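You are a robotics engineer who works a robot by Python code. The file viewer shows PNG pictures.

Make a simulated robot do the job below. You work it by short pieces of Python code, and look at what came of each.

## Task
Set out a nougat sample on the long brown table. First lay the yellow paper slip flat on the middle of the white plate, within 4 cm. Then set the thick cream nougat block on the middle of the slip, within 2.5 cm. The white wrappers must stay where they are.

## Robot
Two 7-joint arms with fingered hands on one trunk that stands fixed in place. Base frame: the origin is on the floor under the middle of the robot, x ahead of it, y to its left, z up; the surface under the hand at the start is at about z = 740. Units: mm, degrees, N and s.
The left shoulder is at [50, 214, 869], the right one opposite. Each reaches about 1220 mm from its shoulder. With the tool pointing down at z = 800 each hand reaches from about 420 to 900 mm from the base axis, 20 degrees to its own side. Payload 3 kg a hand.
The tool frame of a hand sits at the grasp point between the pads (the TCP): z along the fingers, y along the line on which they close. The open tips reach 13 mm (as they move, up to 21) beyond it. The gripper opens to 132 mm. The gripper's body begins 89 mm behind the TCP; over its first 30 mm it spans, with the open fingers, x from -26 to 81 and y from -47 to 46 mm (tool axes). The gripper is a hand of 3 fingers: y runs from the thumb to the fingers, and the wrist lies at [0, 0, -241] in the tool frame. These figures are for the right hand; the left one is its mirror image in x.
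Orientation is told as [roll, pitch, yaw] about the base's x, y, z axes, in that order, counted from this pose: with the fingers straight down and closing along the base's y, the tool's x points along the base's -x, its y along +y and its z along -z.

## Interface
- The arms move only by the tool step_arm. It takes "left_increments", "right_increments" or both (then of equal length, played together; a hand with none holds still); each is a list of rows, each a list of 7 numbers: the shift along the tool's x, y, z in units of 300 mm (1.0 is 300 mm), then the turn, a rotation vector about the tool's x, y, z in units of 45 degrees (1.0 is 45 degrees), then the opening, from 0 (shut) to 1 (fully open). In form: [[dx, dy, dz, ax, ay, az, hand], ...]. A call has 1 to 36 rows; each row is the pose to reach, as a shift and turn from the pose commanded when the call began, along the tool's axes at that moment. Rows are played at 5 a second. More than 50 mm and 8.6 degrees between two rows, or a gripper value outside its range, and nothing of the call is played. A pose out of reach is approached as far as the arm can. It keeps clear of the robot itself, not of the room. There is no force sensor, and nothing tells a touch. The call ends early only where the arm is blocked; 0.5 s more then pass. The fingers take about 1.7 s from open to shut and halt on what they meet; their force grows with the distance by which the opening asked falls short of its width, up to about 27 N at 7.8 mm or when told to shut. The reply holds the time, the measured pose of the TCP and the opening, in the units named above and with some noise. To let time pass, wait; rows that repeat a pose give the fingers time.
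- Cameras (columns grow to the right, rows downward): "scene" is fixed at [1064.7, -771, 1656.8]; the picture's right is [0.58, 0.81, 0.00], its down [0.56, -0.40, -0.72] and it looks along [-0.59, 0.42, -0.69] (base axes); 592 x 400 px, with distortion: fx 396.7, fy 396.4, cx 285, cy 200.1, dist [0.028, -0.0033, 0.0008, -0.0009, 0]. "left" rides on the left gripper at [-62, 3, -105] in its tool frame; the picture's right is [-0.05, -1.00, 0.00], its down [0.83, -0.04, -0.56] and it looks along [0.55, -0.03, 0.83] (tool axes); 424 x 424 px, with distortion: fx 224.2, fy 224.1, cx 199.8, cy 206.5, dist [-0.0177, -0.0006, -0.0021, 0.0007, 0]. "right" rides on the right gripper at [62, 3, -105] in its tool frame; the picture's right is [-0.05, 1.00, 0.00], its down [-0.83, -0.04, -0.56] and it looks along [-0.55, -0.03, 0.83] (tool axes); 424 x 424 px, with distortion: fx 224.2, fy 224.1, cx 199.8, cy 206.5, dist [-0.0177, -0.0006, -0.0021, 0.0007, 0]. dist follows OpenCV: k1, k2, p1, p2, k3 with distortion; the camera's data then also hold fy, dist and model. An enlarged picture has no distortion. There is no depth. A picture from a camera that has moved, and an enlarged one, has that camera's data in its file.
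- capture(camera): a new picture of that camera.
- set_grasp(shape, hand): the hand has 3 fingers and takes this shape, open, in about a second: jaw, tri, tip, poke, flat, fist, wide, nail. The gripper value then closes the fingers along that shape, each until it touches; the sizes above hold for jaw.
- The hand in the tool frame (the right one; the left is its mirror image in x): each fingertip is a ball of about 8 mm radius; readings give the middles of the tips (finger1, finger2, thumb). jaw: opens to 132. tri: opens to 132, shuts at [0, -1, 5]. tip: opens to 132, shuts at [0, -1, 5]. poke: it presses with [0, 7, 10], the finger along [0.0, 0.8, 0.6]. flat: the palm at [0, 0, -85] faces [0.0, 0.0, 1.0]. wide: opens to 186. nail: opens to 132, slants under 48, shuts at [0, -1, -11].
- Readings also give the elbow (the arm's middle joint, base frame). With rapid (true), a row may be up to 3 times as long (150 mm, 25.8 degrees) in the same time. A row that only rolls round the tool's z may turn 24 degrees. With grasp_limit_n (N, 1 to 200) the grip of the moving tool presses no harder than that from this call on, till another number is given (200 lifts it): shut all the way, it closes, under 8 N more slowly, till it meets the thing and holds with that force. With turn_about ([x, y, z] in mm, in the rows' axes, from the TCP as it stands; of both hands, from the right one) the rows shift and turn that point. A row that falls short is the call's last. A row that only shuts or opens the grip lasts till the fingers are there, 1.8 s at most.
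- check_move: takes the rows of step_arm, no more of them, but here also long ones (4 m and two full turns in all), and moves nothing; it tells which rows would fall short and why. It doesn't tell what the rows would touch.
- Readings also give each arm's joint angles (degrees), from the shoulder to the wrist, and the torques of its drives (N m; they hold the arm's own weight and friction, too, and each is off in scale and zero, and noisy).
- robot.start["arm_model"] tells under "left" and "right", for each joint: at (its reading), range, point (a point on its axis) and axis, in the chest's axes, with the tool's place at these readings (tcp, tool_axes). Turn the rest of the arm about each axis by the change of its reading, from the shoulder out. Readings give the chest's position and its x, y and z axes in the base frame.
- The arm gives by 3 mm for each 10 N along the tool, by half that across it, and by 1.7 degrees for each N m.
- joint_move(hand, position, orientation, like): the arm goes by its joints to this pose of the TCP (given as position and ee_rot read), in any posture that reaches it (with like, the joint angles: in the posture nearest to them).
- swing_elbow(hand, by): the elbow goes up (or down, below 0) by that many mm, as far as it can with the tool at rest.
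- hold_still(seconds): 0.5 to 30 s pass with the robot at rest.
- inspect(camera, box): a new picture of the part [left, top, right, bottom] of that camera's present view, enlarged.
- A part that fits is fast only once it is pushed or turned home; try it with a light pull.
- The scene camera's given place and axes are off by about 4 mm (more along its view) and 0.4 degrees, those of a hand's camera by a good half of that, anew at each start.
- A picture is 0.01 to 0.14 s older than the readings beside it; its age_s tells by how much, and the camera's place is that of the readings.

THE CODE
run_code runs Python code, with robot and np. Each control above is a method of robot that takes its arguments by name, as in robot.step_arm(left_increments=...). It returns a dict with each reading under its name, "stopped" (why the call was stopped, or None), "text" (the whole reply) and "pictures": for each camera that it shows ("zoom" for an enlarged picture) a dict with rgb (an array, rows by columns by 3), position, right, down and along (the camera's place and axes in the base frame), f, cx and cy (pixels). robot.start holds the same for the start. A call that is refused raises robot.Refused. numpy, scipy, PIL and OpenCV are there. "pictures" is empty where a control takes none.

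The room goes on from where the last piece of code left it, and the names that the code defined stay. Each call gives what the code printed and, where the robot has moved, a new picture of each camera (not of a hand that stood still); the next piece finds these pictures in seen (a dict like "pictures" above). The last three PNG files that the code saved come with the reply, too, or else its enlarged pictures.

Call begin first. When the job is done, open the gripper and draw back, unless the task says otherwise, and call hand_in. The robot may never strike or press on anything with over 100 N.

Request:
begin()

```text
The code runs in /workdir/runs/start0.
time: 0.0
left_position: [621.1, 106.6, 1067.4]
left_ee_rot: [0.0, 0.1, -13.2]
left_width: 132.0
left_shape: jaw
left_fingertips: [[-12.3, 74.4, 5.2], [12.2, 74.6, 5.2], [0.8, -75.2, 4.7]]
left_joint angles: [-5.4, 9.5, -3.6, 15.3, 6.3, 30.0, 85.5]
left_joint torques: [-0.32, -17.68, 0.14, -2.22, -0.3, -0.02, -0.1]
left_elbow: [377.3, 144.1, 1408.5]
right_position: [537.8, -329.6, 1014.8]
right_ee_rot: [0.0, -0.1, -13.3]
right_width: 131.6
right_shape: jaw
right_fingertips: [[12.2, 74.6, 4.5], [-12.2, 74.5, 5.0], [-0.3, -75.5, 4.0]]
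right_joint angles: [16.3, 5.6, -2.9, 22.8, 5.8, 24.0, -93.1]
right_joint torques: [0.51, -13.76, -0.16, -3.38, -0.12, 0.19, -0.03]
right_elbow: [323.9, -267.2, 1420.5]
chest position: [0.3, -0.1, 953.4]
chest axes: [[1.0, 0.0, 0.0], [0.0, 1.0, 0.0], [0.0, 0.0, 1.0]]
at 0 s; pictures: scene, right, left
```

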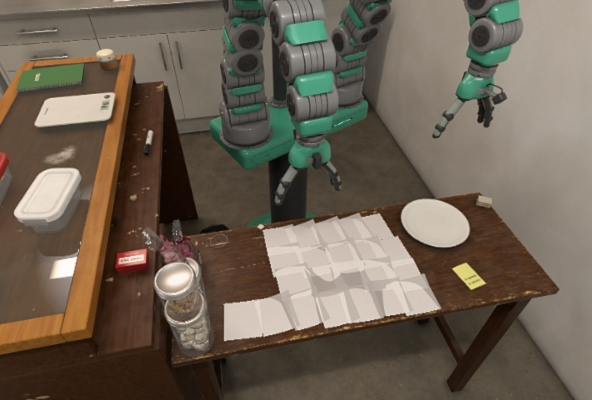

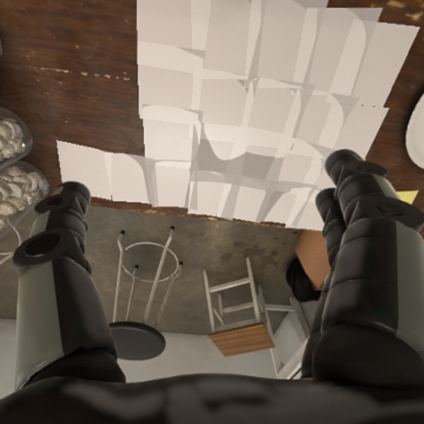

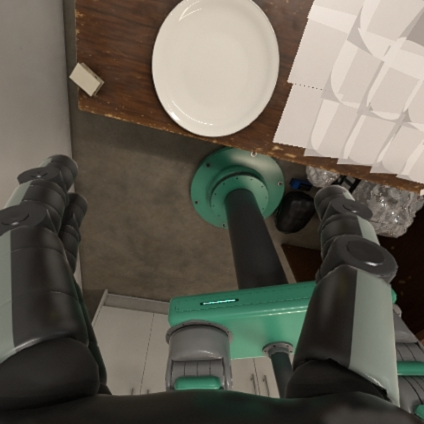

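```python
import json
print(robot.start.keys())
for k,v in robot.start['pictures'].items():
    print(k,{a:(b if a!='rgb' else b.shape) for a,b in v.items()})
print(robot.start['arm_model'])
r=robot.inspect(camera='scene',box=[380,170,570,310])
z1=r['pictures']['zoom']
print({a:(b if a!='rgb' else b.shape) for a,b in z1.items()})
r=robot.inspect(camera='scene',box=[435,245,505,305])
z2=r['pictures']['zoom']
r=robot.inspect(camera='left',box=[50,40,130,120])
z3=r['pictures']['zoom']
```

```text
dict_keys(['stopped', 'text', 'time', 'left_position', 'left_ee_rot', 'left_width', 'left_shape', 'left_fingertips', 'left_joint angles', 'left_joint torques', 'left_elbow', 'right_position', 'right_ee_rot', 'right_width', 'right_shape', 'right_fingertips', 'right_joint angles', 'right_joint torques', 'right_elbow', 'chest position', 'chest axes', 'pictures', 'arm_model'])
scene {'position': array([1064.7, -771. , 1656.8]), 'right': array([0.5815, 0.8136, 0.    ]), 'down': array([ 0.5648, -0.4037, -0.7197]), 'along': array([-0.5855,  0.4185, -0.6943]), 'f': 396.7, 'cx': 285.0, 'cy': 200.1, 'fy': 396.4, 'dist': array([ 0.028 , -0.0033,  0.0008, -0.0009,  0.    ]), 'model': 'radial', 'age_s': 0.108, 'rgb': (400, 592, 3)}
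right {'position': array([ 476.9, -313.5, 1119.9]), 'right': array([ 0.2805,  0.9599, -0.0016]), 'down': array([ 0.7989, -0.2325,  0.5546]), 'along': array([ 0.5321, -0.157 , -0.832 ]), 'f': 224.2, 'cx': 199.8, 'cy': 206.5, 'fy': 224.1, 'dist': array([-0.0177, -0.0006, -0.0021,  0.0007,  0.    ]), 'model': 'radial', 'age_s': 0.115, 'rgb': (424, 424, 3)}
left {'position': array([ 681.9,   96.2, 1171.5]), 'right': array([-0.1787, -0.9839, -0.    ]), 'down': array([-0.8184,  0.1487,  0.555 ]), 'along': array([-0.5461,  0.0993, -0.8318]), 'f': 224.2, 'cx': 199.8, 'cy': 206.5, 'fy': 224.1, 'dist': array([-0.0177, -0.0006, -0.0021,  0.0007,  0.    ]), 'model': 'radial', 'age_s': 0.124, 'rgb': (424, 424, 3)}
{'left': {'at': [-5.38, 9.46, -3.58, 15.34, 6.3, 30.03, 85.51], 'range': [[-141.0, 141.0], [-24.0, 37.0], [-36.0, 36.0], [-17.0, 37.0], [-164.0, 164.0], [-39.0, 39.0], [-172.0, 172.0]], 'point': [[50.0, 213.7, -85.0], [86.8, 210.3, 146.4], [158.0, 198.8, 279.6], [379.2, 144.6, 458.5], [454.1, 133.0, 458.7], [621.1, 107.1, 355.4], [621.1, 107.1, 295.4]], 'axis': [[0.0, 0.0, 1.0], [0.2814, 2.9868, 0.0], [-1.752, 0.1651, 0.9505], [0.6083, 3.929, 0.4389], [-0.9882, 0.1532, -0.0016], [0.4595, 2.9646, -0.0002], [0.0001, 0.0001, 1.0]], 'slides': [False, False, False, False, False, False, False], 'tcp': [621.1, 107.1, 114.0], 'tool_axes': [[-0.9732, 0.2301, 0.0], [0.2301, 0.9732, -0.0001], [-0.0001, -0.0001, -1.0]]}, 'right': {'at': [16.32, 5.63, -2.86, 22.8, 5.77, 23.98, -93.14], 'range': [[-141.0, 141.0], [-24.0, 37.0], [-36.0, 36.0], [-17.0, 37.0], [-164.0, 164.0], [-39.0, 39.0], [-172.0, 172.0]], 'point': [[50.0, -213.8, -85.0], [71.3, -220.0, 149.7], [114.6, -228.7, 294.6], [325.1, -266.8, 465.6], [394.2, -287.2, 442.1], [537.3, -329.5, 301.8], [537.3, -329.5, 241.8]], 'axis':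 [[0.0, 0.0, -1.0], [0.8432, 2.8791, 0.0], [1.8367, -0.5379, -0.5808], [1.0074, 3.8522, -0.3821], [0.9118, -0.2692, -0.3101], [0.8495, 2.8772, 0.0], [-0.0002, 0.0, -1.0]], 'slides': [False, False, False, False, False, False, False], 'tcp': [537.3, -329.5, 60.5], 'tool_axes': [[-0.9731, 0.2302, 0.0002], [0.2302, 0.9731, 0.0], [-0.0002, 0.0, -1.0]]}}
{'position': array([1064.7, -771. , 1656.8]), 'right': array([0.5815, 0.8136, 0.    ]), 'down': array([ 0.5648, -0.4037, -0.7197]), 'along': array([-0.5855,  0.4185, -0.6943]), 'f': 1133.1, 'cx': -241.7, 'cy': 86.0, 'age_s': 0.108, 'rgb': (399, 592, 3)}
at 0 s; pictures: 002_zoom.png, 003_zoom.png, 004_zoom.png
```

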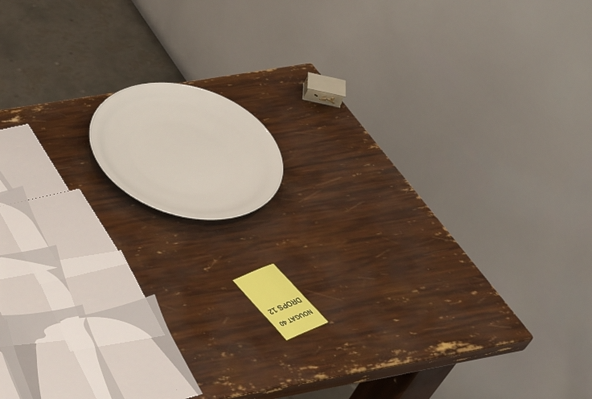

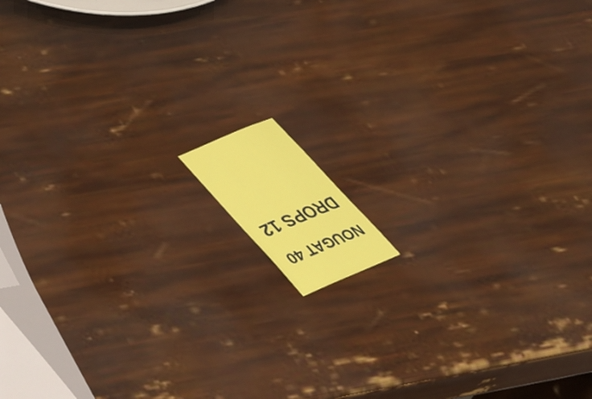

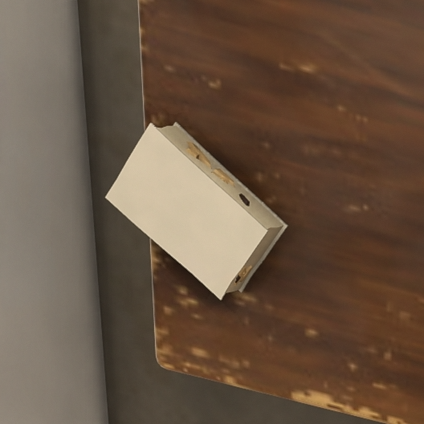

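```python
import cv2
from scipy.spatial.transform import Rotation as Rot
from PIL import Image
np.set_printoptions(precision=1,suppress=True)
def ray(p,u,v):
    fy=p.get('fy',p['f'])
    if 'dist' in p:
        K=np.array([[p['f'],0,p['cx']],[0,fy,p['cy']],[0,0,1]])
        x,y=cv2.undistortPoints(np.array([[[u,v]]],float),K,np.array(p['dist']))[0,0]
    else:
        x,y=(u-p['cx'])/p['f'],(v-p['cy'])/fy
    d=x*np.array(p['right'])+y*np.array(p['down'])+np.array(p['along'])
    return np.array(p['position'],float),d/np.linalg.norm(d)
def onz(p,u,v,z=740):
    o,d=ray(p,u,v); return o+d*(z-o[2])/d[2]
def tri(*obs):
    A=np.zeros((3,3));b=np.zeros(3);rs=[]
    for p,u,v in obs:
        o,d=ray(p,u,v);M=np.eye(3)-np.outer(d,d);A+=M;b+=M@o;rs.append((o,M))
    X=np.linalg.solve(A,b)
    return X,[round(float(np.linalg.norm(M@(X-o))),1) for o,M in rs]
def proj(p,X):
    d=np.array(X,float)-p['position'];x=d@p['right']/(d@p['along']);y=d@p['down']/(d@p['along'])
    if 'dist' in p:
        k1,k2,p1,p2,k3=p['dist'];r2=x*x+y*y;s=1+k1*r2+k2*r2*r2
        x,y=x*s+2*p1*x*y+p2*(r2+2*x*x),y*s+p1*(r2+2*y*y)+2*p2*x*y
    return np.array([p['cx']+p['f']*x,p['cy']+p.get('fy',p['f'])*y])
print('slip',[onz(z2,*q) for q in [(178,156),(272,118),(400,255),(304,296)]])
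print('table',[onz(z1,*q) for q in [(312,64),(533,338),(200,397),(0,108)]])
print('plate',[onz(z1,*q,755) for q in [(90,130),(283,172),(150,83),(215,219),(186,151)]])
print('block top', [onz(z3,*q,760) for q in [(151,123),(106,198),(221,299),(268,229)]])
print(tri((z3,151,123),(z1,346,97)),tri((z3,268,229),(z1,306,87)),tri((z3,221,299),(z1,308,72)),tri((z3,106,198),(z1,346,80)))
print(tri((z3,158,365),(z1,312,64)))
```

```text
slip [array([789.6,   3. , 740. ]), array([800.4,  52.4, 740. ]), array([874.4,  36.1, 740. ]), array([863.6, -12.8, 740. ])]
table [array([643.8, 339.3, 740. ]), array([997.8, 178.7, 740. ]), array([ 855.2, -128.7,  740. ]), array([481.6, -14.8, 740. ])]
plate [array([573.6,  29.3, 755. ]), array([735.5, 149.7, 755. ]), array([562. , 141.8, 755. ]), array([734.9,  38.5, 755. ]), array([655.7,  90.2, 755. ])]
block top [array([710.1, 284. , 760. ]), array([694.5, 307. , 760. ]), array([661.8, 284.6, 760. ]), array([677.7, 261.3, 760. ])]
(array([711.8, 279.9, 773.6]), [3.2, 3.2]) (array([679. , 255.1, 777.2]), [1.3, 1.3]) (array([664.4, 278.2, 776.6]), [2.2, 2.2]) (array([696.6, 300.8, 776.3]), [3.2, 3.2])
(array([649.1, 317.6, 756.3]), [2.9, 2.9])
at 0 s; pictures: none, as the robot has not moved
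```

```python
R0=np.diag([-1.,1,-1])
def RR(rpy): return Rot.from_euler('xyz',rpy,degrees=True).as_matrix()@R0
def rpy_of(R): return Rot.from_matrix(R@R0.T).as_euler('xyz',degrees=True)
S=robot.start
cmd={h:[np.array(S[h+'_position'],float),RR(S[h+'_ee_rot']),1.0] for h in ['left','right']}
last=S
def rows_for(h,wps,step=40,astep=7.5):
    p0,Ra,g0=cmd[h]; rows=[]; p,R,g=p0,Ra,g0
    for w in wps:
        pt=np.array(w[0],float) if w[0] is not None else p
        Rt=R if w[1] is None else (w[1] if np.shape(w[1])==(3,3) else RR(w[1]))
        gt=g if w[2] is None else w[2]
        rv=Rot.from_matrix(R.T@Rt).as_rotvec()
        n=max(1,int(np.ceil(np.linalg.norm(pt-p)/step)),int(np.ceil(np.degrees(np.linalg.norm(rv))/astep)))
        if len(w)>3: n=max(n,w[3])
        for i in range(1,n+1):
            s=i/n; pi=p+(pt-p)*s; Ri=R@Rot.from_rotvec(rv*s).as_matrix()
            rows.append(list(Ra.T@(pi-p0)/300)+list(np.degrees(Rot.from_matrix(Ra.T@Ri).as_rotvec())/45)+[float(np.clip(g+(gt-g)*s,0,1))])
        p,R,g=pt,Rt,gt
    return rows,[p,R,g]
def show(r,h):
    print(h,'t',r['time'],'pos',r[h+'_position'],'rot',r[h+'_ee_rot'],'w',r[h+'_width'],'stop',r['stopped'])
    print('   q',r[h+'_joint angles'],'tq',r[h+'_joint torques'])
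def go(h,*wps,step=40,astep=7.5,quiet=False,**kw):
    global last
    rows,end=rows_for(h,wps,step,astep)
    assert len(rows)<=36,len(rows)
    r=robot.step_arm(**{h+'_increments':rows},**kw)
    cmd[h]=end; last=r
    if r['stopped']: print('STOPPED',r['text'])
    if not quiet: show(r,h)
    return r
def chk(h,*wps,step=40,astep=7.5):
    rows,end=rows_for(h,wps,step,astep)
    r=robot.check_move(**{h+'_increments':rows}); print(r['text']); return r
sc=S['pictures']['scene']; lc0=S['pictures']['left']
print('wall',[onz(sc,*q,0) for q in [(395,146),(438,192)]],[onz(lc0,*q,0) for q in [(67,50),(72,150),(82,300)]])
chk('left',([800,-20,950],[0,0,-102],None))
r=go('left',([800,-20,950],[0,0,-102],None))
print(r['text'])
```

```text
wall [array([-328.9, 1170.8,    0. ]), array([ 154.2, 1032.2,    0. ])] [array([815.1, 656.9,   0. ]), array([397. , 851.3,   0. ]), array([-881.8, 1440.2,    0. ])]
left hand would fall short: row 12 (row 12: joint 6 at its end (1 is at the shoulder); short by 17.0 mm and 6.0 degrees; no clear posture reaches the last pose from here; it does with the tool turned by [8.0, -13.0, 0.0] degrees about the base axes)
left fingertips at the last pose, as now bent (base frame): [[870.0, -47.0, 946.0], [875.0, -24.0, 946.0], [727.0, -4.0, 947.0]]
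left t 3.2 pos [786.5, -11.3, 959.8] rot [-0.1, 0.1, -95.7] w 132.0 stop None
   q [-16.7, 25.5, -0.2, -3.9, 0.1, 39.7, 11.5] tq [-0.83, -23.16, -0.71, -2.12, -0.32, 0.02, -0.11]
time: 3.2
left_position: [786.5, -11.3, 959.8]
left_ee_rot: [-0.1, 0.1, -95.7]
left_width: 132.0
left_shape: jaw
left_fingertips: [[-12.3, 74.4, 5.2], [12.2, 74.6, 5.2], [0.8, -75.2, 4.7]]
left_joint angles: [-16.7, 25.5, -0.2, -3.9, 0.1, 39.7, 11.5]
left_joint torques: [-0.83, -23.16, -0.71, -2.12, -0.32, 0.02, -0.11]
left_elbow: [550.9, 56.8, 1201.2]
left hand out of reach, approached as far as the arm can: row 12 (row 12: joint 6 at its end (1 is at the shoulder); short by 18.0 mm and 6.0 degrees)
right_position: [537.7, -329.7, 1014.8]
right_ee_rot: [0.0, -0.1, -13.3]
right_width: 131.6
right_shape: jaw
right_fingertips: [[12.2, 74.6, 4.5], [-12.2, 74.5, 5.0], [-0.3, -75.5, 4.0]]
right_joint angles: [16.3, 5.6, -2.9, 22.8, 5.8, 24.0, -93.1]
right_joint torques: [0.45, -13.47, -0.01, -3.46, -0.16, 0.06, 0.03]
right_elbow: [323.9, -267.2, 1420.5]
left joints allow a turn about the tool's z of: [180.0, -160.0]
chest position: [0.3, -0.1, 953.4]
chest axes: [[1.0, -0.0001, 0.0], [0.0001, 1.0, 0.0], [0.0, 0.0, 1.0]]
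at 3 s; pictures: scene, left
```

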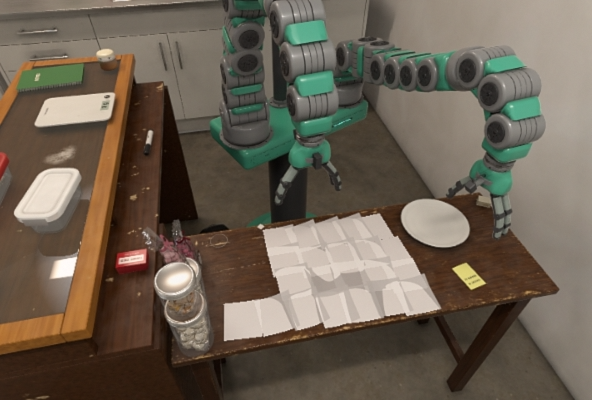

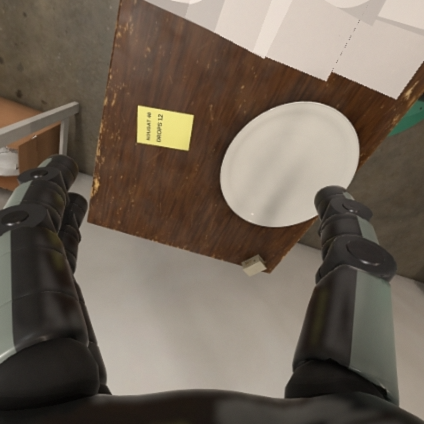

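```python
def sync(h,r=None):
    r=r or last
    cmd[h][0]=np.array(r[h+'_position'],float); cmd[h][1]=RR(r[h+'_ee_rot'])
sync('left')
lA=seen['left']
a1=robot.inspect(camera='left',box=[125,88,205,168])['pictures']['zoom']
a2=robot.inspect(camera='left',box=[225,230,295,300])['pictures']['zoom']
a3=robot.inspect(camera='left',box=[210,85,370,245])['pictures']['zoom']
```

```text
at 3 s; pictures: 008_zoom.png, 009_zoom.png, 010_zoom.png
```

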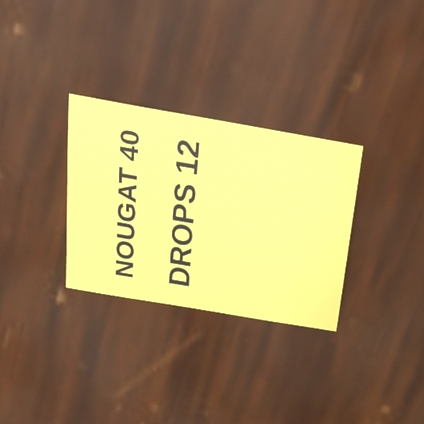

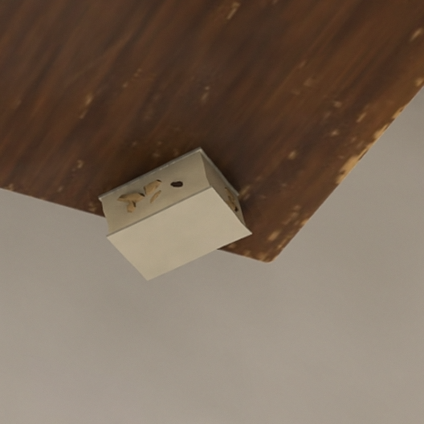

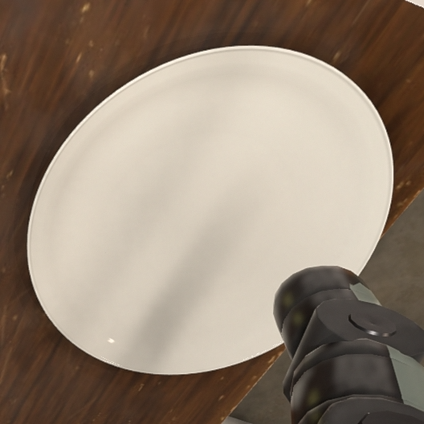

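```python
for qa,qs in [((363,146),(178,156)),((337,331),(272,118)),((66,288),(400,255)),((69,93),(304,296))]:
    print(tri((a1,*qa),(z2,*qs)), onz(a1,*qa,740))
print('block')
for qa,q3,q1 in [((107,236),(151,123),(346,97)),((213,187),(268,229),(306,87)),((252,233),(221,299),(308,72)),((148,280),(106,198),(346,80))]:
    print(tri((a2,*qa),(z3,*q3)),tri((a2,*qa),(z3,*q3),(z1,*q1)))
print('bottom')
for qa,q3 in [((98,197),(176,122)),((200,147),(287,226)),((240,193),(241,292))]:
    print(tri((a2,*qa),(z3,*q3)))
print('corner',tri((a2,269,262),(z3,160,367)))
```

```text
(array([793.8,  -9.8, 754.9]), [0.4, 0.4]) [793.9  -7.  740. ]
(array([804.2,  36.9, 756.3]), [1.1, 1.1]) [804.3  42.  740. ]
(array([875.9,  23.6, 752.5]), [1.6, 1.6]) [878.3  26.2 740. ]
(array([865.4, -24.3, 752.6]), [1.4, 1.4]) [867.5 -23.2 740. ]
block
(array([711.5, 284.7, 760. ]), [1.5, 1.5]) (array([712.2, 282. , 767.7]), [3.9, 2.9, 5.0])
(array([678.9, 261.4, 761.3]), [1.4, 1.4]) (array([679.4, 257.6, 770.4]), [4.6, 1.7, 4.2])
(array([663.2, 285.2, 760.4]), [1.5, 1.5]) (array([664.4, 281.6, 769.1]), [4.3, 2.4, 4.6])
(array([695.9, 307.7, 760.1]), [1.6, 1.6]) (array([696.8, 304.3, 768.7]), [4.4, 3.0, 5.4])
bottom
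(array([711.6, 284.8, 742.7]), [1.6, 1.6])
(array([678.6, 262.7, 742.3]), [1.6, 1.6])
(array([662.9, 285.7, 742.5]), [1.4, 1.4])
corner (array([646.4, 325.5, 739.5]), [2.2, 2.2])
at 3 s; pictures: none, as the robot has not moved
```

```python
chk('left',([835,15,860],[0,0,-102],None),([835,15,745],[0,0,-102],None))
r=go('left',([800,-10,900],[0,0,-102],None),([835,15,840],[0,0,-102],None))
print(r['text'])
```

```text
left hand would fall short: row 2, 3, 4 (row 2: joint 6 at its end (1 is at the shoulder); short by 19.0 mm and 1.0 degrees; another posture of the arm reaches the last pose)
left fingertips at the last pose, as now bent (base frame): [[905.0, -12.0, 739.0], [910.0, 12.0, 739.0], [762.0, 31.0, 739.0]]
left t 4.7 pos [822.7, 6.7, 857.9] rot [0.2, -0.1, -102.0] w 132.0 stop None
   q [-16.9, 30.3, 1.4, -7.3, 0.1, 39.3, 2.2] tq [-0.27, -24.67, -0.59, -2.57, -0.33, 0.03, -0.09]
time: 4.7
left_position: [822.7, 6.7, 857.9]
left_ee_rot: [0.2, -0.1, -102.0]
left_width: 132.0
left_shape: jaw
left_fingertips: [[-12.3, 74.4, 5.2], [12.2, 74.6, 5.2], [0.8, -75.2, 4.7]]
left_joint angles: [-16.9, 30.3, 1.4, -7.3, 0.1, 39.3, 2.2]
left_joint torques: [-0.27, -24.67, -0.59, -2.57, -0.33, 0.03, -0.09]
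left_elbow: [581.8, 68.0, 1105.3]
left hand out of reach, approached as far as the arm can: row 4 (row 4: joint 6 at its end (1 is at the shoulder); short by 25.0 mm and 0.0 degrees)
right_position: [537.6, -329.8, 1014.8]
right_ee_rot: [0.0, -0.1, -13.3]
right_width: 131.6
right_shape: jaw
right_fingertips: [[12.2, 74.6, 4.5], [-12.2, 74.5, 5.0], [-0.3, -75.5, 4.0]]
right_joint angles: [16.3, 5.6, -2.9, 22.8, 5.7, 24.0, -93.1]
right_joint torques: [0.22, -12.84, -0.25, -3.2, -0.14, 0.11, 0.1]
right_elbow: [323.9, -267.2, 1420.5]
left joints allow a turn about the tool's z of: [170.0, -170.0]
chest position: [0.3, -0.1, 953.4]
chest axes: [[1.0, 0.0, 0.0], [0.0, 1.0, 0.0], [0.0, 0.0, 1.0]]
at 5 s; pictures: scene, left
```

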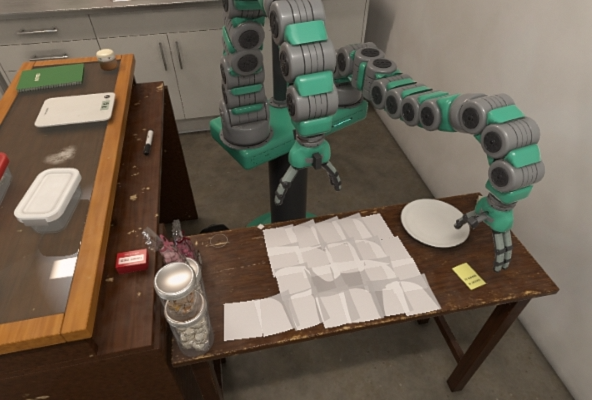

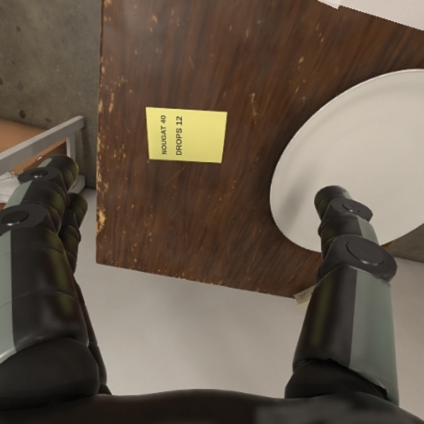

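```python
sync('left')
lB=seen['left']
b1=robot.inspect(camera='left',box=[137,85,237,185])['pictures']['zoom']
b2=robot.inspect(camera='scene',box=[448,258,490,294])['pictures']['zoom']
def corners(p):
    im=p['rgb'].astype(float)
    m=((im[...,0]-im[...,2]>45)&(im[...,1]>140)&(im[...,1]>0.9*im[...,0])).astype(np.uint8)
    m=cv2.morphologyEx(m,cv2.MORPH_CLOSE,np.ones((3,3)))
    cs,_=cv2.findContours(m,cv2.RETR_EXTERNAL,cv2.CHAIN_APPROX_NONE)
    c=max(cs,key=cv2.contourArea)
    return cv2.approxPolyDP(c,6,True)[:,0]
print(corners(a1),corners(b1))
```

```text
[[ 69  93]
 [ 66 287]
 [336 329]
 [362 146]] [[ 38  95]
 [ 53 312]
 [356 329]
 [380 116]]
at 5 s; pictures: 014_zoom.png, 015_zoom.png
```

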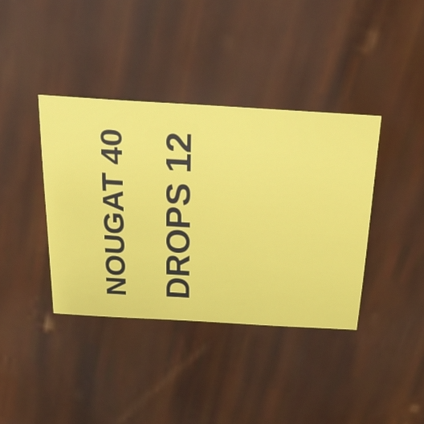

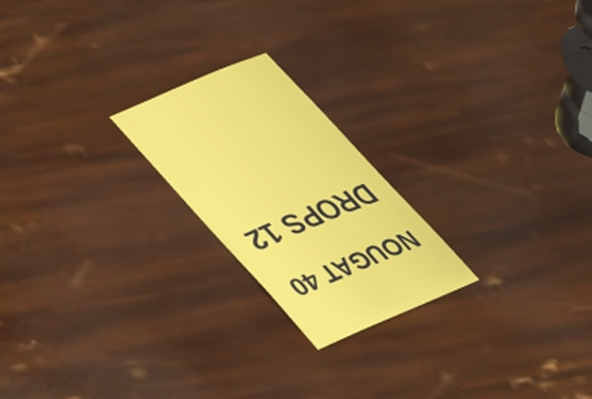

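```python
ca=[(69,93),(66,288),(337,330),(363,146)]; cb=[(38,94.5),(53,313),(357,330),(381,116)]
for qa,qb in zip(ca,cb): print(tri((a1,*qa),(b1,*qb)),onz(b1,*qb,741))
for pit in [0,-4,-8]:
  for P in [[835,10,750],[820,10,750],[800,15,750]]:
    print(pit,P); chk('left',(P,[0,pit,-102],None),step=20)
```

```text
(array([870.3, -21.6, 729.7]), [0.1, 0.1]) [867.5 -23.2 741. ]
(array([880.7,  28.5, 732.3]), [0.1, 0.1]) [878.2  25.5 741. ]
(array([804.7,  43.3, 736.2]), [0.2, 0.2]) [805.   41.4 741. ]
(array([794.1,  -5.8, 734.2]), [0.1, 0.1]) [794.6  -7.3 741. ]
0 [835, 10, 750]
every row is in reach
left fingertips at the last pose, as now bent (base frame): [[904.0, -16.0, 746.0], [909.0, 8.0, 746.0], [761.0, 27.0, 747.0]]
0 [820, 10, 750]
every row is in reach
left fingertips at the last pose, as now bent (base frame): [[889.0, -16.0, 746.0], [894.0, 8.0, 746.0], [746.0, 27.0, 747.0]]
0 [800, 15, 750]
every row is in reach
left fingertips at the last pose, as now bent (base frame): [[869.0, -11.0, 746.0], [874.0, 13.0, 746.0], [726.0, 32.0, 747.0]]
-4 [835, 10, 750]
every row is in reach
left fingertips at the last pose, as now bent (base frame): [[904.0, -16.0, 747.0], [909.0, 7.0, 745.0], [761.0, 27.0, 747.0]]
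-4 [820, 10, 750]
every row is in reach
left fingertips at the last pose, as now bent (base frame): [[889.0, -16.0, 746.0], [894.0, 7.0, 745.0], [746.0, 27.0, 747.0]]
-4 [800, 15, 750]
every row is in reach
left fingertips at the last pose, as now bent (base frame): [[869.0, -11.0, 746.0], [874.0, 12.0, 745.0], [726.0, 32.0, 747.0]]
-8 [835, 10, 750]
every row is in reach
left fingertips at the last pose, as now bent (base frame): [[904.0, -16.0, 747.0], [909.0, 7.0, 744.0], [761.0, 26.0, 747.0]]
-8 [820, 10, 750]
every row is in reach
left fingertips at the last pose, as now bent (base frame): [[889.0, -16.0, 747.0], [894.0, 7.0, 744.0], [746.0, 26.0, 747.0]]
-8 [800, 15, 750]
every row is in reach
left fingertips at the last pose, as now bent (base frame): [[869.0, -11.0, 747.0], [874.0, 12.0, 744.0], [726.0, 31.0, 747.0]]
at 5 s; pictures: scene
```

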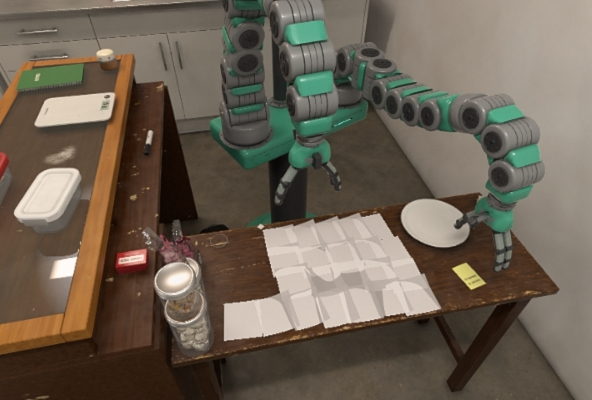

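```python
def ymask(im):
    im=im.astype(float)
    return ((im[...,0]-im[...,2]>40)&(im[...,1]>120)&(im[...,1]>0.88*im[...,0])).astype(np.uint8)
def zoom_at(cam,p,X,half):
    u,v=proj(p,X); W=p['rgb'].shape[1];H=p['rgb'].shape[0]
    l=int(np.clip(u-half,0,W-2*half));t=int(np.clip(v-half,0,H-2*half))
    return robot.inspect(camera=cam,box=[l,t,l+2*half,t+2*half])['pictures']['zoom']
views=[a1,b1]; raws=[lc0,lA,lB]
SL=np.array([836,9,740.])
for P,yaw in [([800,10,840],-140),([790,20,840],-185),([800,0,840],-100),([800,10,840],-50),([810,10,840],-10)]:
    r=go('left',(P,[0,0,yaw],None))
    if 'out of reach' in r['text']: print('short'); sync('left')
    p=robot.capture(camera='left')['pictures']['left']; raws.append(p)
    views.append(zoom_at('left',p,SL,65))
Image.fromarray(np.hstack([v['rgb'] for v in views[2:]])).save('m.png')
Image.fromarray(np.hstack([v['rgb'] for v in raws[3:]])).save('m2.png')
```

```text
left t 6.4 pos [798.6, 11.2, 840.7] rot [0.0, 0.3, -140.0] w 132.0 stop None
   q [-21.4, 24.5, 4.1, 3.4, -2.6, 30.9, -36.6] tq [-0.76, -24.49, -1.29, -3.48, -0.14, 0.0, 0.0]
left t 8.3 pos [789.3, 20.5, 840.4] rot [-0.3, 0.0, 175.0] w 132.0 stop None
   q [-12.8, 23.2, -1.3, 5.6, 0.6, 29.4, -79.6] tq [-0.5, -23.1, -0.15, -2.46, -0.22, -0.02, -0.05]
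left t 11.1 pos [799.0, 1.2, 839.6] rot [0.1, 0.1, -99.9] w 132.0 stop None
   q [-28.5, 25.4, 8.4, 1.7, -4.1, 32.1, 2.0] tq [-0.56, -23.41, -1.56, -2.8, -0.33, 0.11, -0.13]
left t 12.8 pos [797.7, 9.3, 840.4] rot [0.1, 0.1, -49.6] w 132.0 stop None
   q [-35.5, 26.2, 13.4, 0.1, -5.4, 33.3, 48.7] tq [-0.79, -23.66, -2.7, -2.06, -0.26, -0.16, -0.1]
left t 14.6 pos [807.7, 11.5, 840.6] rot [0.3, 0.0, -9.9] w 132.0 stop None
   q [-29.9, 26.7, 9.8, -0.5, -3.7, 33.8, 89.9] tq [-0.77, -19.29, -1.67, -6.15, -0.35, 0.64, -0.04]
at 15 s; pictures: scene, left
```

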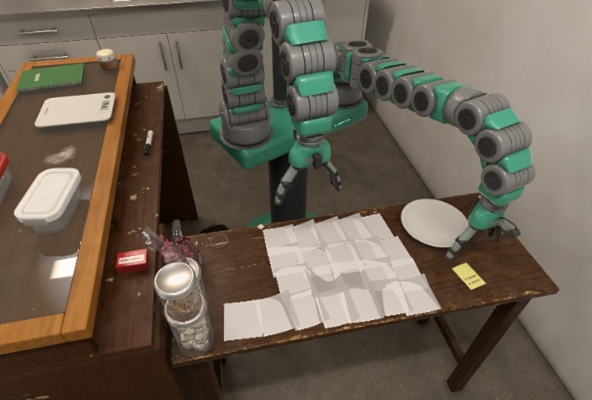

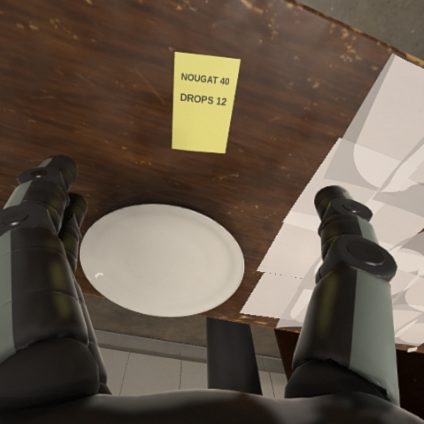

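```python
from scipy.optimize import least_squares
def quad(p):
    m=cv2.morphologyEx(ymask(p['rgb']),cv2.MORPH_CLOSE,np.ones((3,3)))
    cs,_=cv2.findContours(m,cv2.RETR_EXTERNAL,cv2.CHAIN_APPROX_NONE)
    c=max(cs,key=cv2.contourArea)
    q=cv2.approxPolyDP(c,8,True)[:,0].astype(float)
    return q
C0=np.array([[867.5,-23,740],[878,26,740],[805,41.5,740],[794.5,-7,740]])
obs=[]
for i,v in enumerate(views):
    q=quad(v)
    o=[]
    for j,c in enumerate(C0):
        e=proj(v,c); k=np.argmin(np.linalg.norm(q-e,axis=1))
        if np.linalg.norm(q[k]-e)<40 and 2<q[k].min() and q[k].max()<421: obs.append((i,j,q[k])); o.append(q[k]-e)
    print(i,len(q),np.array(o).ravel())
def fixcam(p,x):
    A=np.array([p['right'],p['down'],p['along']]).T
    A2=A@Rot.from_rotvec(np.radians(x[:3])).as_matrix()
    q=dict(p); q['right'],q['down'],q['along']=A2.T; q['position']=np.array(p['position'])+A@x[3:6]; return q
def res(x):
    C=x[6:].reshape(4,3); out=[]
    for i,j,q in obs:
        o,d=ray(fixcam(views[i],x),*q); w=C[j]-o; out+=list((w-d*(w@d))/0.6)
    return np.r_[out,x[:3]/0.3,x[3:6]/2.5]
s=least_squares(res,np.r_[np.zeros(6),C0.ravel()])
np.set_printoptions(precision=2)
print(s.x[:6]); print(s.x[6:].reshape(4,3)); print(np.std(s.fun)*0.6)
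camfix=s.x[:6].copy(); SC=s.x[6:].reshape(4,3).copy()
Image.fromarray(np.hstack([v['rgb'] for v in views[2:]])).save('m.png')
Image.fromarray(np.hstack([v['rgb'] for v in raws[3:]])).save('m2.png')
```

```text
0 4 [-0.1 -0.7 -1.  -0.2  1.4  0.7  1.2  0. ]
1 4 [-1.3  0.4 -2.2 -1.4 -0.6  0.3 -1.3 -0.4]
2 4 [-4.9  4.5 -5.9  4.2 -6.   5.3 -6.4  6. ]
3 4 [-7.   5.6 -8.8  6.2 -9.7  7.7 -8.4  8.3]
4 4 [-2.9 -2.8 -1.8 -2.6 -0.4 -3.3 -0.9 -3.3]
5 4 [ 6.6  1.   8.1 -0.8  6.7 -2.9]
6 4 [14.9 18.7 18.9 17.4 12.7 11.1 11.  12.4]
[ 0.04  0.05 -0.08 -0.36 -2.71 -2.06]
[[867.73 -26.39 738.99]
 [878.65  22.78 738.73]
 [804.89  38.66 737.97]
 [794.48 -10.32 737.91]]
0.3951467983106743
at 15 s; pictures: none, as the robot has not moved
```

```python
r=go('left',([810,8,830],[0,0,-102.3],None))
prof={}
for shape in ['tip','jaw']:
    r=robot.set_grasp(shape=shape,hand='left'); cmd['left'][2]=1.0
    print(shape,r['left_width'],r['left_fingertips'])
    prof[shape]=[]
    for g in [0.7,0.5,0.4,0.3,0.2,0.1,0.05,0.0]:
        r=go('left',(None,None,g),quiet=True)
        r=robot.hold_still(seconds=0.5)
        print(g,r['left_width'],r['left_fingertips']); prof[shape].append((g,r['left_width'],r['left_fingertips']))
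    Image.fromarray(robot.capture(camera='left')['pictures']['left']['rgb']).save(shape+'.png')
```

```text
left t 17.6 pos [807.8, 9.4, 831.0] rot [0.0, 0.2, -102.4] w 132.0 stop None
   q [-10.1, 25.8, -3.4, 1.7, 1.2, 31.9, 4.5] tq [-1.23, -28.56, -0.07, -1.23, -0.29, -0.35, -0.06]
tip 132.0 [[-12.3, 74.4, 5.2], [12.2, 74.6, 5.2], [0.8, -75.2, 4.7]]
0.7 90.7 [[-12.4, 54.1, 5.3], [12.6, 54.0, 5.1], [0.3, -56.1, 4.0]]
0.5 64.8 [[-12.5, 40.3, 4.9], [12.6, 39.4, 5.3], [-0.4, -42.0, 4.1]]
0.4 52.6 [[-12.1, 33.8, 4.5], [12.0, 33.5, 4.8], [0.1, -36.4, 3.7]]
0.3 39.1 [[-12.1, 28.2, 4.8], [11.6, 28.0, 4.9], [0.5, -28.8, 3.6]]
0.2 25.3 [[-12.3, 21.7, 5.2], [12.0, 20.9, 4.4], [-0.1, -21.9, 4.1]]
0.1 11.7 [[-11.3, 14.6, 6.0], [12.4, 15.0, 6.3], [0.5, -15.4, 3.9]]
0.05 7.1 [[-11.4, 11.7, 4.9], [12.6, 10.2, 4.8], [-0.5, -12.3, 3.7]]
0.0 0.1 [[-11.7, 1.0, 3.4], [11.8, 1.4, 3.0], [-0.3, -0.8, 1.0]]
jaw 131.8 [[-13.2, 69.5, 7.0], [12.0, 70.4, 6.8], [1.0, -70.3, 5.3]]
0.7 92.1 [[-12.3, 54.4, 5.4], [11.1, 54.5, 5.5], [0.0, -55.4, 4.0]]
0.5 65.7 [[-12.4, 41.2, 4.7], [12.2, 40.9, 4.7], [0.0, -41.5, 3.9]]
0.4 52.8 [[-11.9, 34.4, 5.6], [12.1, 33.6, 4.5], [0.3, -35.7, 4.1]]
0.3 39.1 [[-12.0, 28.1, 5.2], [12.7, 27.4, 5.2], [-0.1, -28.6, 4.3]]
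0.2 26.0 [[-12.3, 20.3, 5.2], [11.5, 21.2, 4.9], [-0.2, -22.5, 3.9]]
0.1 12.6 [[-12.7, 15.4, 5.2], [11.9, 15.3, 5.2], [0.0, -16.0, 4.4]]
0.05 7.3 [[-12.2, 11.4, 5.0], [11.8, 11.0, 4.8], [0.4, -12.4, 4.3]]
0.0 0.1 [[-11.8, 1.0, 2.9], [11.8, 0.9, 2.9], [-0.5, -0.9, 1.4]]
at 47 s; pictures: scene, left, tip.png, jaw.png
```

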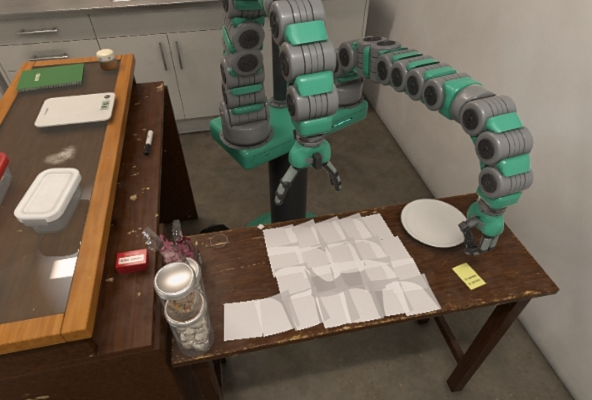

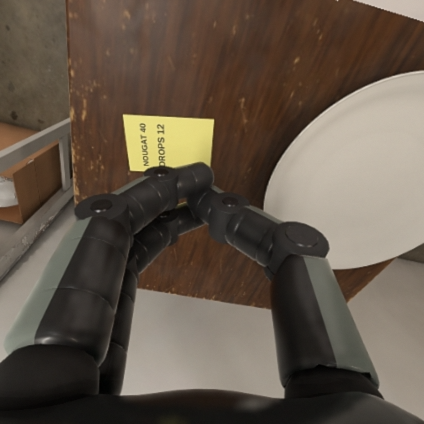

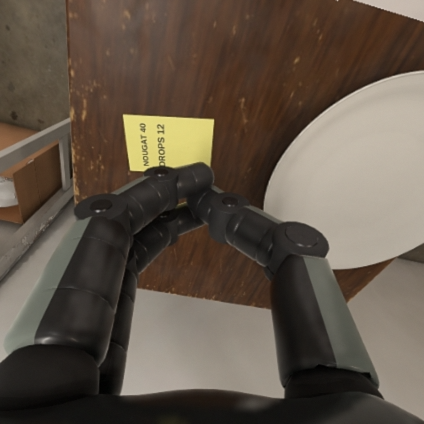

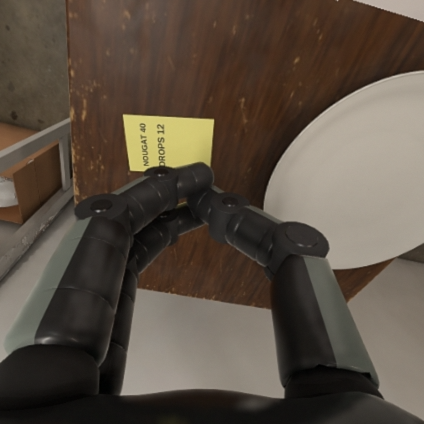

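```python
YAW=-102.3
ctr=SC.mean(0); print(ctr)
r=go('left',([825,8,810],[0,0,YAW],0.33),([ctr[0],ctr[1],768],None,None),step=15,grasp_limit_n=5)
r=robot.hold_still(seconds=0.5); show(r,'left')
def tips(r,h='left'):
    R=RR(r[h+'_ee_rot']); return np.array(r[h+'_position'])+np.array(r[h+'_fingertips'])@R.T
print(tips(r))
def zs(box=[430,225,510,300]): return robot.inspect(camera='scene',box=box)['pictures']['zoom']
zz=zs()
```

```text
[836.44   6.18 738.4 ]
left t 48.3 pos [834.0, 9.0, 770.0] rot [0.1, 0.3, -102.2] w 42.9 stop None
   q [-14.2, 32.4, -0.4, -6.7, -0.4, 36.5, 2.6] tq [-0.56, -25.09, -0.81, -1.64, -0.33, -0.07, -0.09]
left t 48.8 pos [834.2, 9.0, 770.1] rot [0.1, 0.3, -102.2] w 42.9 stop None
   q [-14.2, 32.4, -0.4, -6.7, -0.4, 36.5, 2.6] tq [-0.24, -25.11, -0.92, -2.38, -0.27, 0.03, -0.05]
[[860.27  -9.1  765.59]
 [864.89  14.16 764.61]
 [803.79  15.49 766.05]]
at 49 s; pictures: scene, left, 082_zoom.png
```

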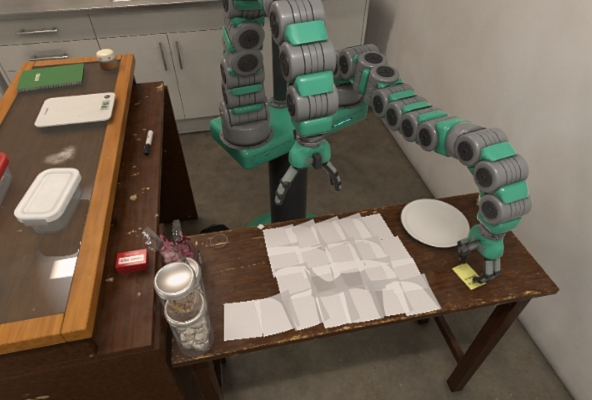

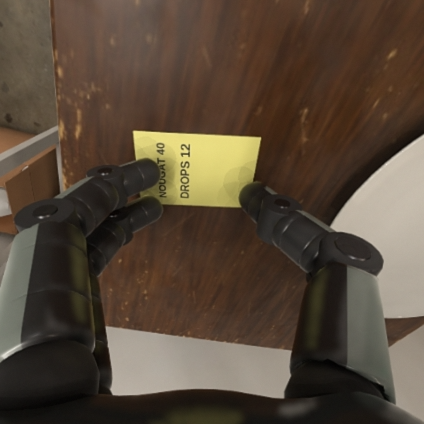

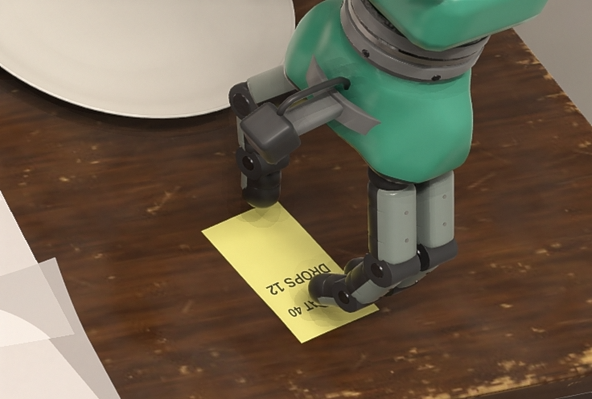

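```python
def avg(h,n=4):
    rs=[robot.hold_still(seconds=0.5) for _ in range(n)]
    P=np.mean([r[h+'_position'] for r in rs],0); R=Rot.from_matrix(np.array([RR(r[h+'_ee_rot']) for r in rs])).mean().as_matrix()
    return P,R,np.mean([r[h+'_fingertips'] for r in rs],0),np.mean([r[h+'_joint torques'] for r in rs],0)
P,R,ft,tq=avg('left'); print(P,rpy_of(R),ft,tq)
cmd['left'][0]=P; cmd['left'][1]=R
p=fixcam(seen['left'],camfix)
print([proj(p,t) for t in P+ft@R.T],[proj(p,c) for c in SC])
# lean 0.8 deg so that thumb and fingers stand level
Rp=RR([0,0,YAW])@Rot.from_euler('x',-0.8,degrees=True).as_matrix()
print((np.array([[0,30,5],[0,-30,4]])@Rp.T))
r=go('left',([ctr[0],ctr[1],760],Rp,None),step=5)
for z in [757,755,754,753,752,751]:
    go('left',([ctr[0],ctr[1],z],None,None),quiet=True)
    P,R,ft,tq=avg('left',2); print(z,P,rpy_of(R),ft[:,1:].ravel(),tq)
zz=zs([445,245,495,295])
```

```text
[834.15   9.   770.15] [   0.1    0.3 -102.2] [[-12.2  29.3   4.5]
 [ 11.5  28.9   5.6]
 [ -0.1 -31.1   4. ]] [ -0.61 -24.96  -0.96  -2.57  -0.27   0.05  -0.08]
[array([147.28, 176.02]), array([151.44, 211.55]), array([256.36, 200.93])] [array([135.48, 131.41]), array([142.71, 202.82]), array([247.41, 206.88]), array([261.3 , 137.93])]
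[[ 29.38  -6.41  -4.58]
 [-29.25   6.38  -4.42]]
left t 52.0 pos [837.4, 4.8, 757.7] rot [0.6, 0.1, -102.3] w 42.9 stop None
   q [-14.7, 32.2, -0.2, -5.8, -0.2, 35.3, 2.7] tq [-0.34, -25.14, -0.98, -2.57, -0.24, 0.02, -0.1]
757 [837.9   4.2 755.6] [   0.6    0.1 -102.3] [ 30.1   4.1  29.6   5.1 -31.1   4. ] [ -0.43 -24.95  -1.02  -2.67  -0.28   0.02  -0.07]
755 [837.7    4.25 755.15] [   0.55    0.1  -102.3 ] [ 30.1    4.1   29.3    4.7  -30.7    3.75] [ -0.54 -16.73  -0.59   2.4   -0.28   0.62  -0.08]
754 [837.5    4.25 755.05] [   0.55    0.1  -102.3 ] [ 30.1    5.05  29.3    4.75 -30.2    4.4 ] [ -1.1  -10.25  -1.46   6.29  -0.04   1.27  -0.07]
753 [837.55   4.2  754.8 ] [   0.5    0.1 -102.3] [ 28.6   4.9  30.    4.4 -31.    3.2] [-1.23 -8.8  -1.57  7.67 -0.01  2.   -0.08]
752 [836.25   4.8  755.3 ] [   0.4    0.2 -102.4] [ 30.5   5.1  30.3   5.1 -29.9   3.9] [-0.5  -1.46 -0.72 12.9  -0.27  3.12 -0.09]
751 [837.6    5.2  754.25] [   0.55    0.1  -102.2 ] [ 25.2    4.7   26.55   4.8  -29.7    3.55] [-0.52 -2.33 -1.09  9.42 -0.2  -0.08 -0.04]
at 61 s; pictures: scene, left, 107_zoom.png
```

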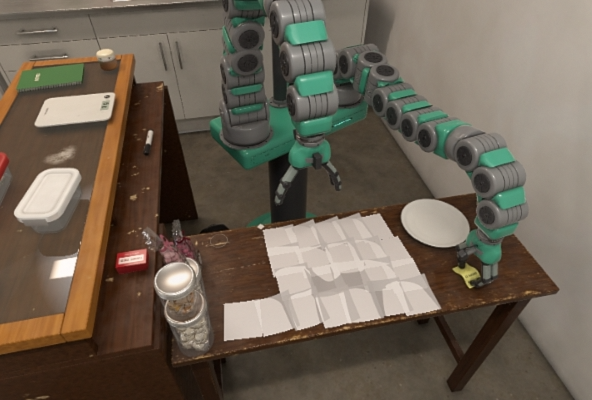

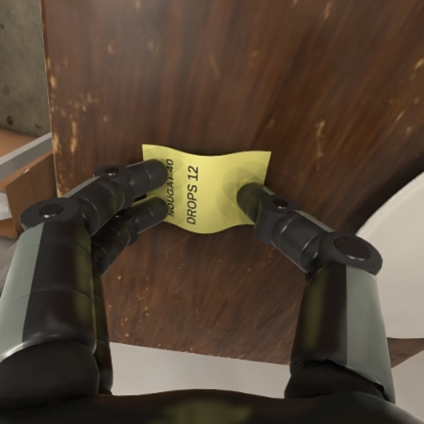

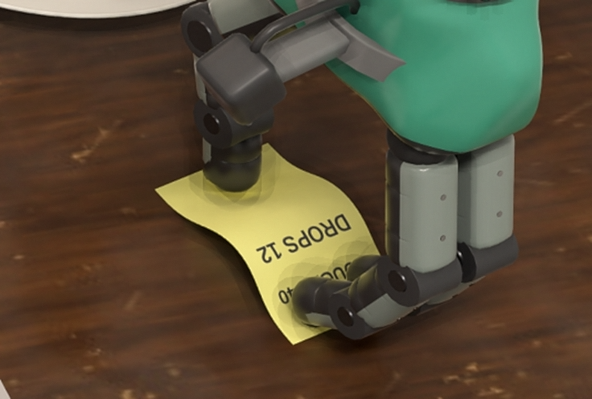

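```python
go('left',([ctr[0],ctr[1],755],None,None),quiet=True)
P,R,ft,tq=avg('left',2); print(P,rpy_of(R),ft[:,1:].ravel(),tq)
r=go('left',(None,None,0.18,6))
P,R,ft,tq=avg('left',2); print(P,rpy_of(R),ft[:,1:].ravel(),tq)
zz=zs([445,245,495,295])
```

```text
[836.9   5.4 753.7] [   0.6    0.1 -102.2] [ 25.2   4.7  27.    5.3 -28.2   3.8] [ -0.93 -15.39  -1.45   2.49  -0.06  -0.01  -0.06]
left t 64.7 pos [837.5, 3.8, 753.6] rot [0.7, 0.1, -102.2] w 25.3 stop None
   q [-14.6, 32.3, -0.3, -5.8, -0.2, 35.2, 2.8] tq [-0.3, -20.47, -0.68, 0.24, -0.22, 0.13, -0.12]
[837.6    3.8  754.05] [   0.75    0.1  -102.25] [ 16.3   4.9  17.4   5.2 -16.7   3.6] [ -0.35 -17.54  -0.82   1.8   -0.27   0.39  -0.08]
at 66 s; pictures: scene, left, 115_zoom.png
```

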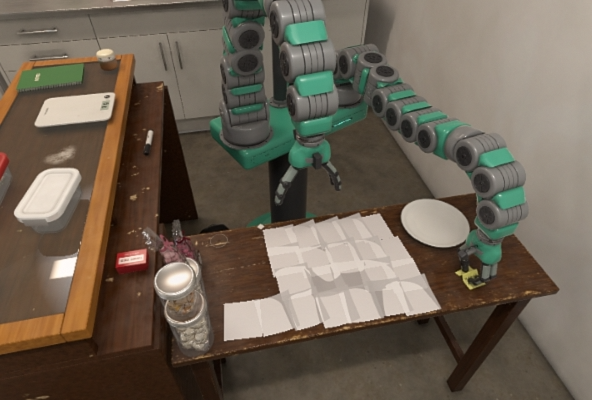

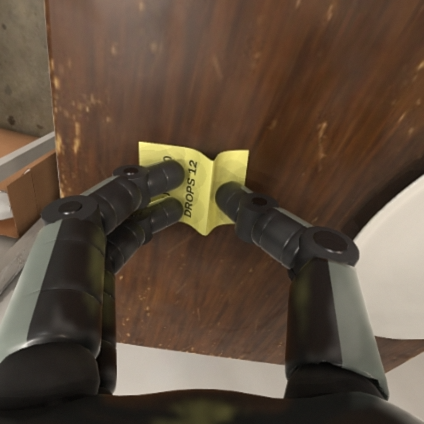

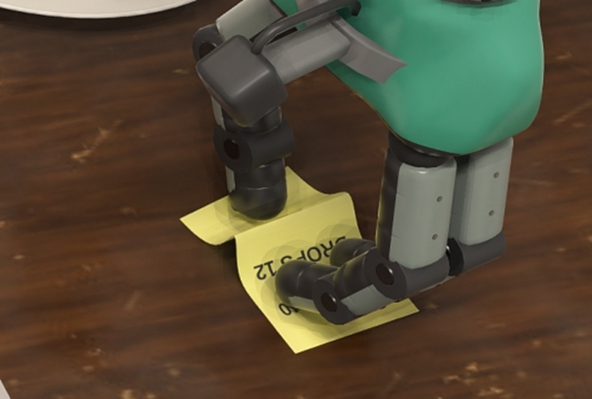

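```python
h1=robot.inspect(camera='left',box=[125,120,265,260])['pictures']['zoom']
r=go('left',([ctr[0],ctr[1],759],None,None,2),([ctr[0],ctr[1],775],None,0.33,5))
r=robot.hold_still(seconds=1.5)
h2=robot.inspect(camera='left',box=[125,100,275,250])['pictures']['zoom']
zz=zs([445,245,495,295])
```

```text
left t 67.8 pos [837.0, 4.2, 771.7] rot [0.8, 0.1, -102.3] w 43.3 stop None
   q [-14.8, 31.9, -0.1, -5.8, -0.1, 35.7, 2.6] tq [-0.78, -25.83, -0.51, -2.62, -0.25, -0.05, -0.1]
at 69 s; pictures: scene, left, 117_zoom.png, 120_zoom.png, 121_zoom.png
```

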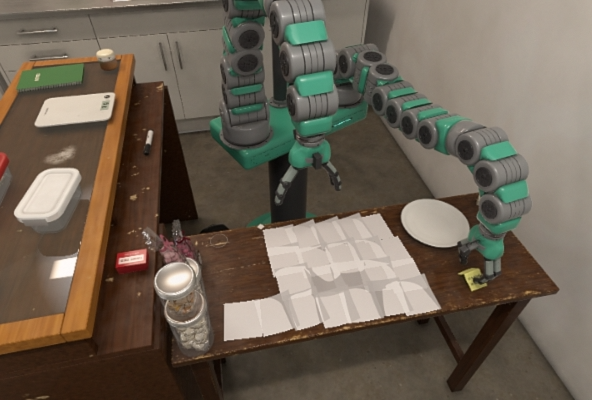

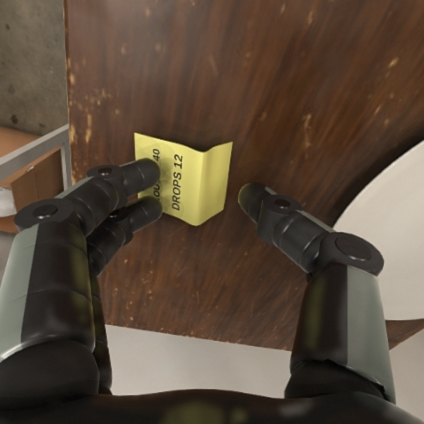

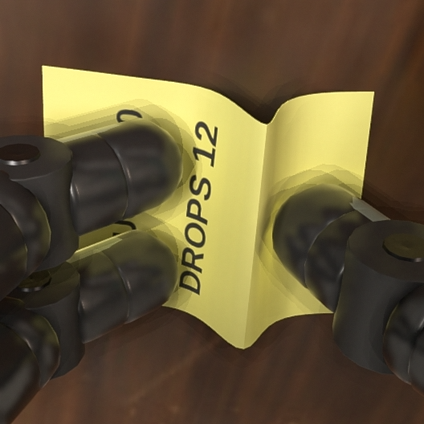

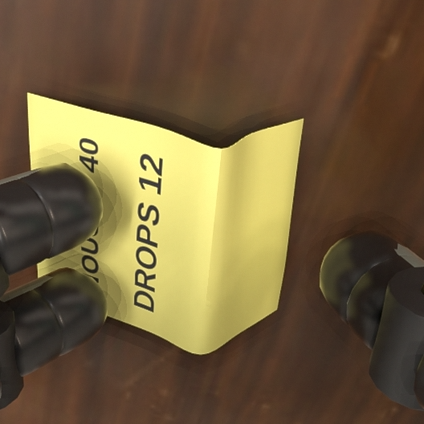

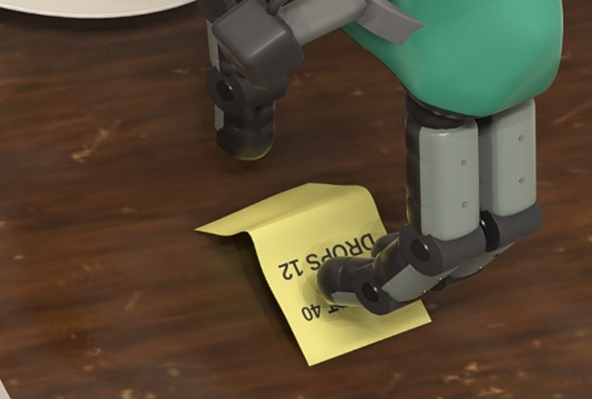

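```python
V={}
SL=np.array([842,2,746.])
r=go('left',([830,4,810],None,0.6),step=15)
for name,P,yaw in [('a',[825,-20,815],-102),('b',[815,0,815],-60),('c',[825,4,810],-15)]:
    r=go('left',(P,[0,0,yaw],None))
    if 'out of reach' in r['text']: print('short'); sync('left')
    robot.hold_still(seconds=0.5)
    p=robot.capture(camera='left')['pictures']['left']; raws.append(p)
    V[name]=fixcam(zoom_at('left',p,SL,65),camfix)
Image.fromarray(np.hstack([v['rgb'] for v in V.values()])).save('m.png')
```

```text
left t 70.3 pos [831.3, 4.0, 807.1] rot [0.8, 0.1, -102.3] w 76.0 stop None
   q [-14.2, 29.6, -0.7, -3.6, -0.1, 35.0, 3.2] tq [-1.15, -26.42, -0.64, -0.71, -0.27, -0.39, -0.1]
left t 71.1 pos [828.9, -5.7, 806.6] rot [0.8, 0.1, -102.3] w 78.6 stop None
   q [-15.0, 32.2, -0.6, -8.2, -0.3, 38.5, 3.8] tq [-0.58, -24.63, -0.5, -3.79, -0.29, 0.06, -0.12]
short
left t 73.2 pos [812.4, -0.5, 815.1] rot [-0.5, -0.1, -59.9] w 78.7 stop None
   q [-27.2, 27.7, 7.8, -1.0, -1.5, 33.6, 41.4] tq [-0.27, -24.02, -1.51, -2.41, -0.26, 0.12, -0.11]
left t 75.4 pos [820.7, 4.1, 813.1] rot [-0.3, 0.5, -15.0] w 78.7 stop None
   q [-20.1, 29.0, 3.4, -3.0, 0.0, 35.1, 88.2] tq [-0.42, -24.59, -0.98, -3.34, -0.23, 0.2, -0.1]
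at 76 s; pictures: scene, left, m.png
```

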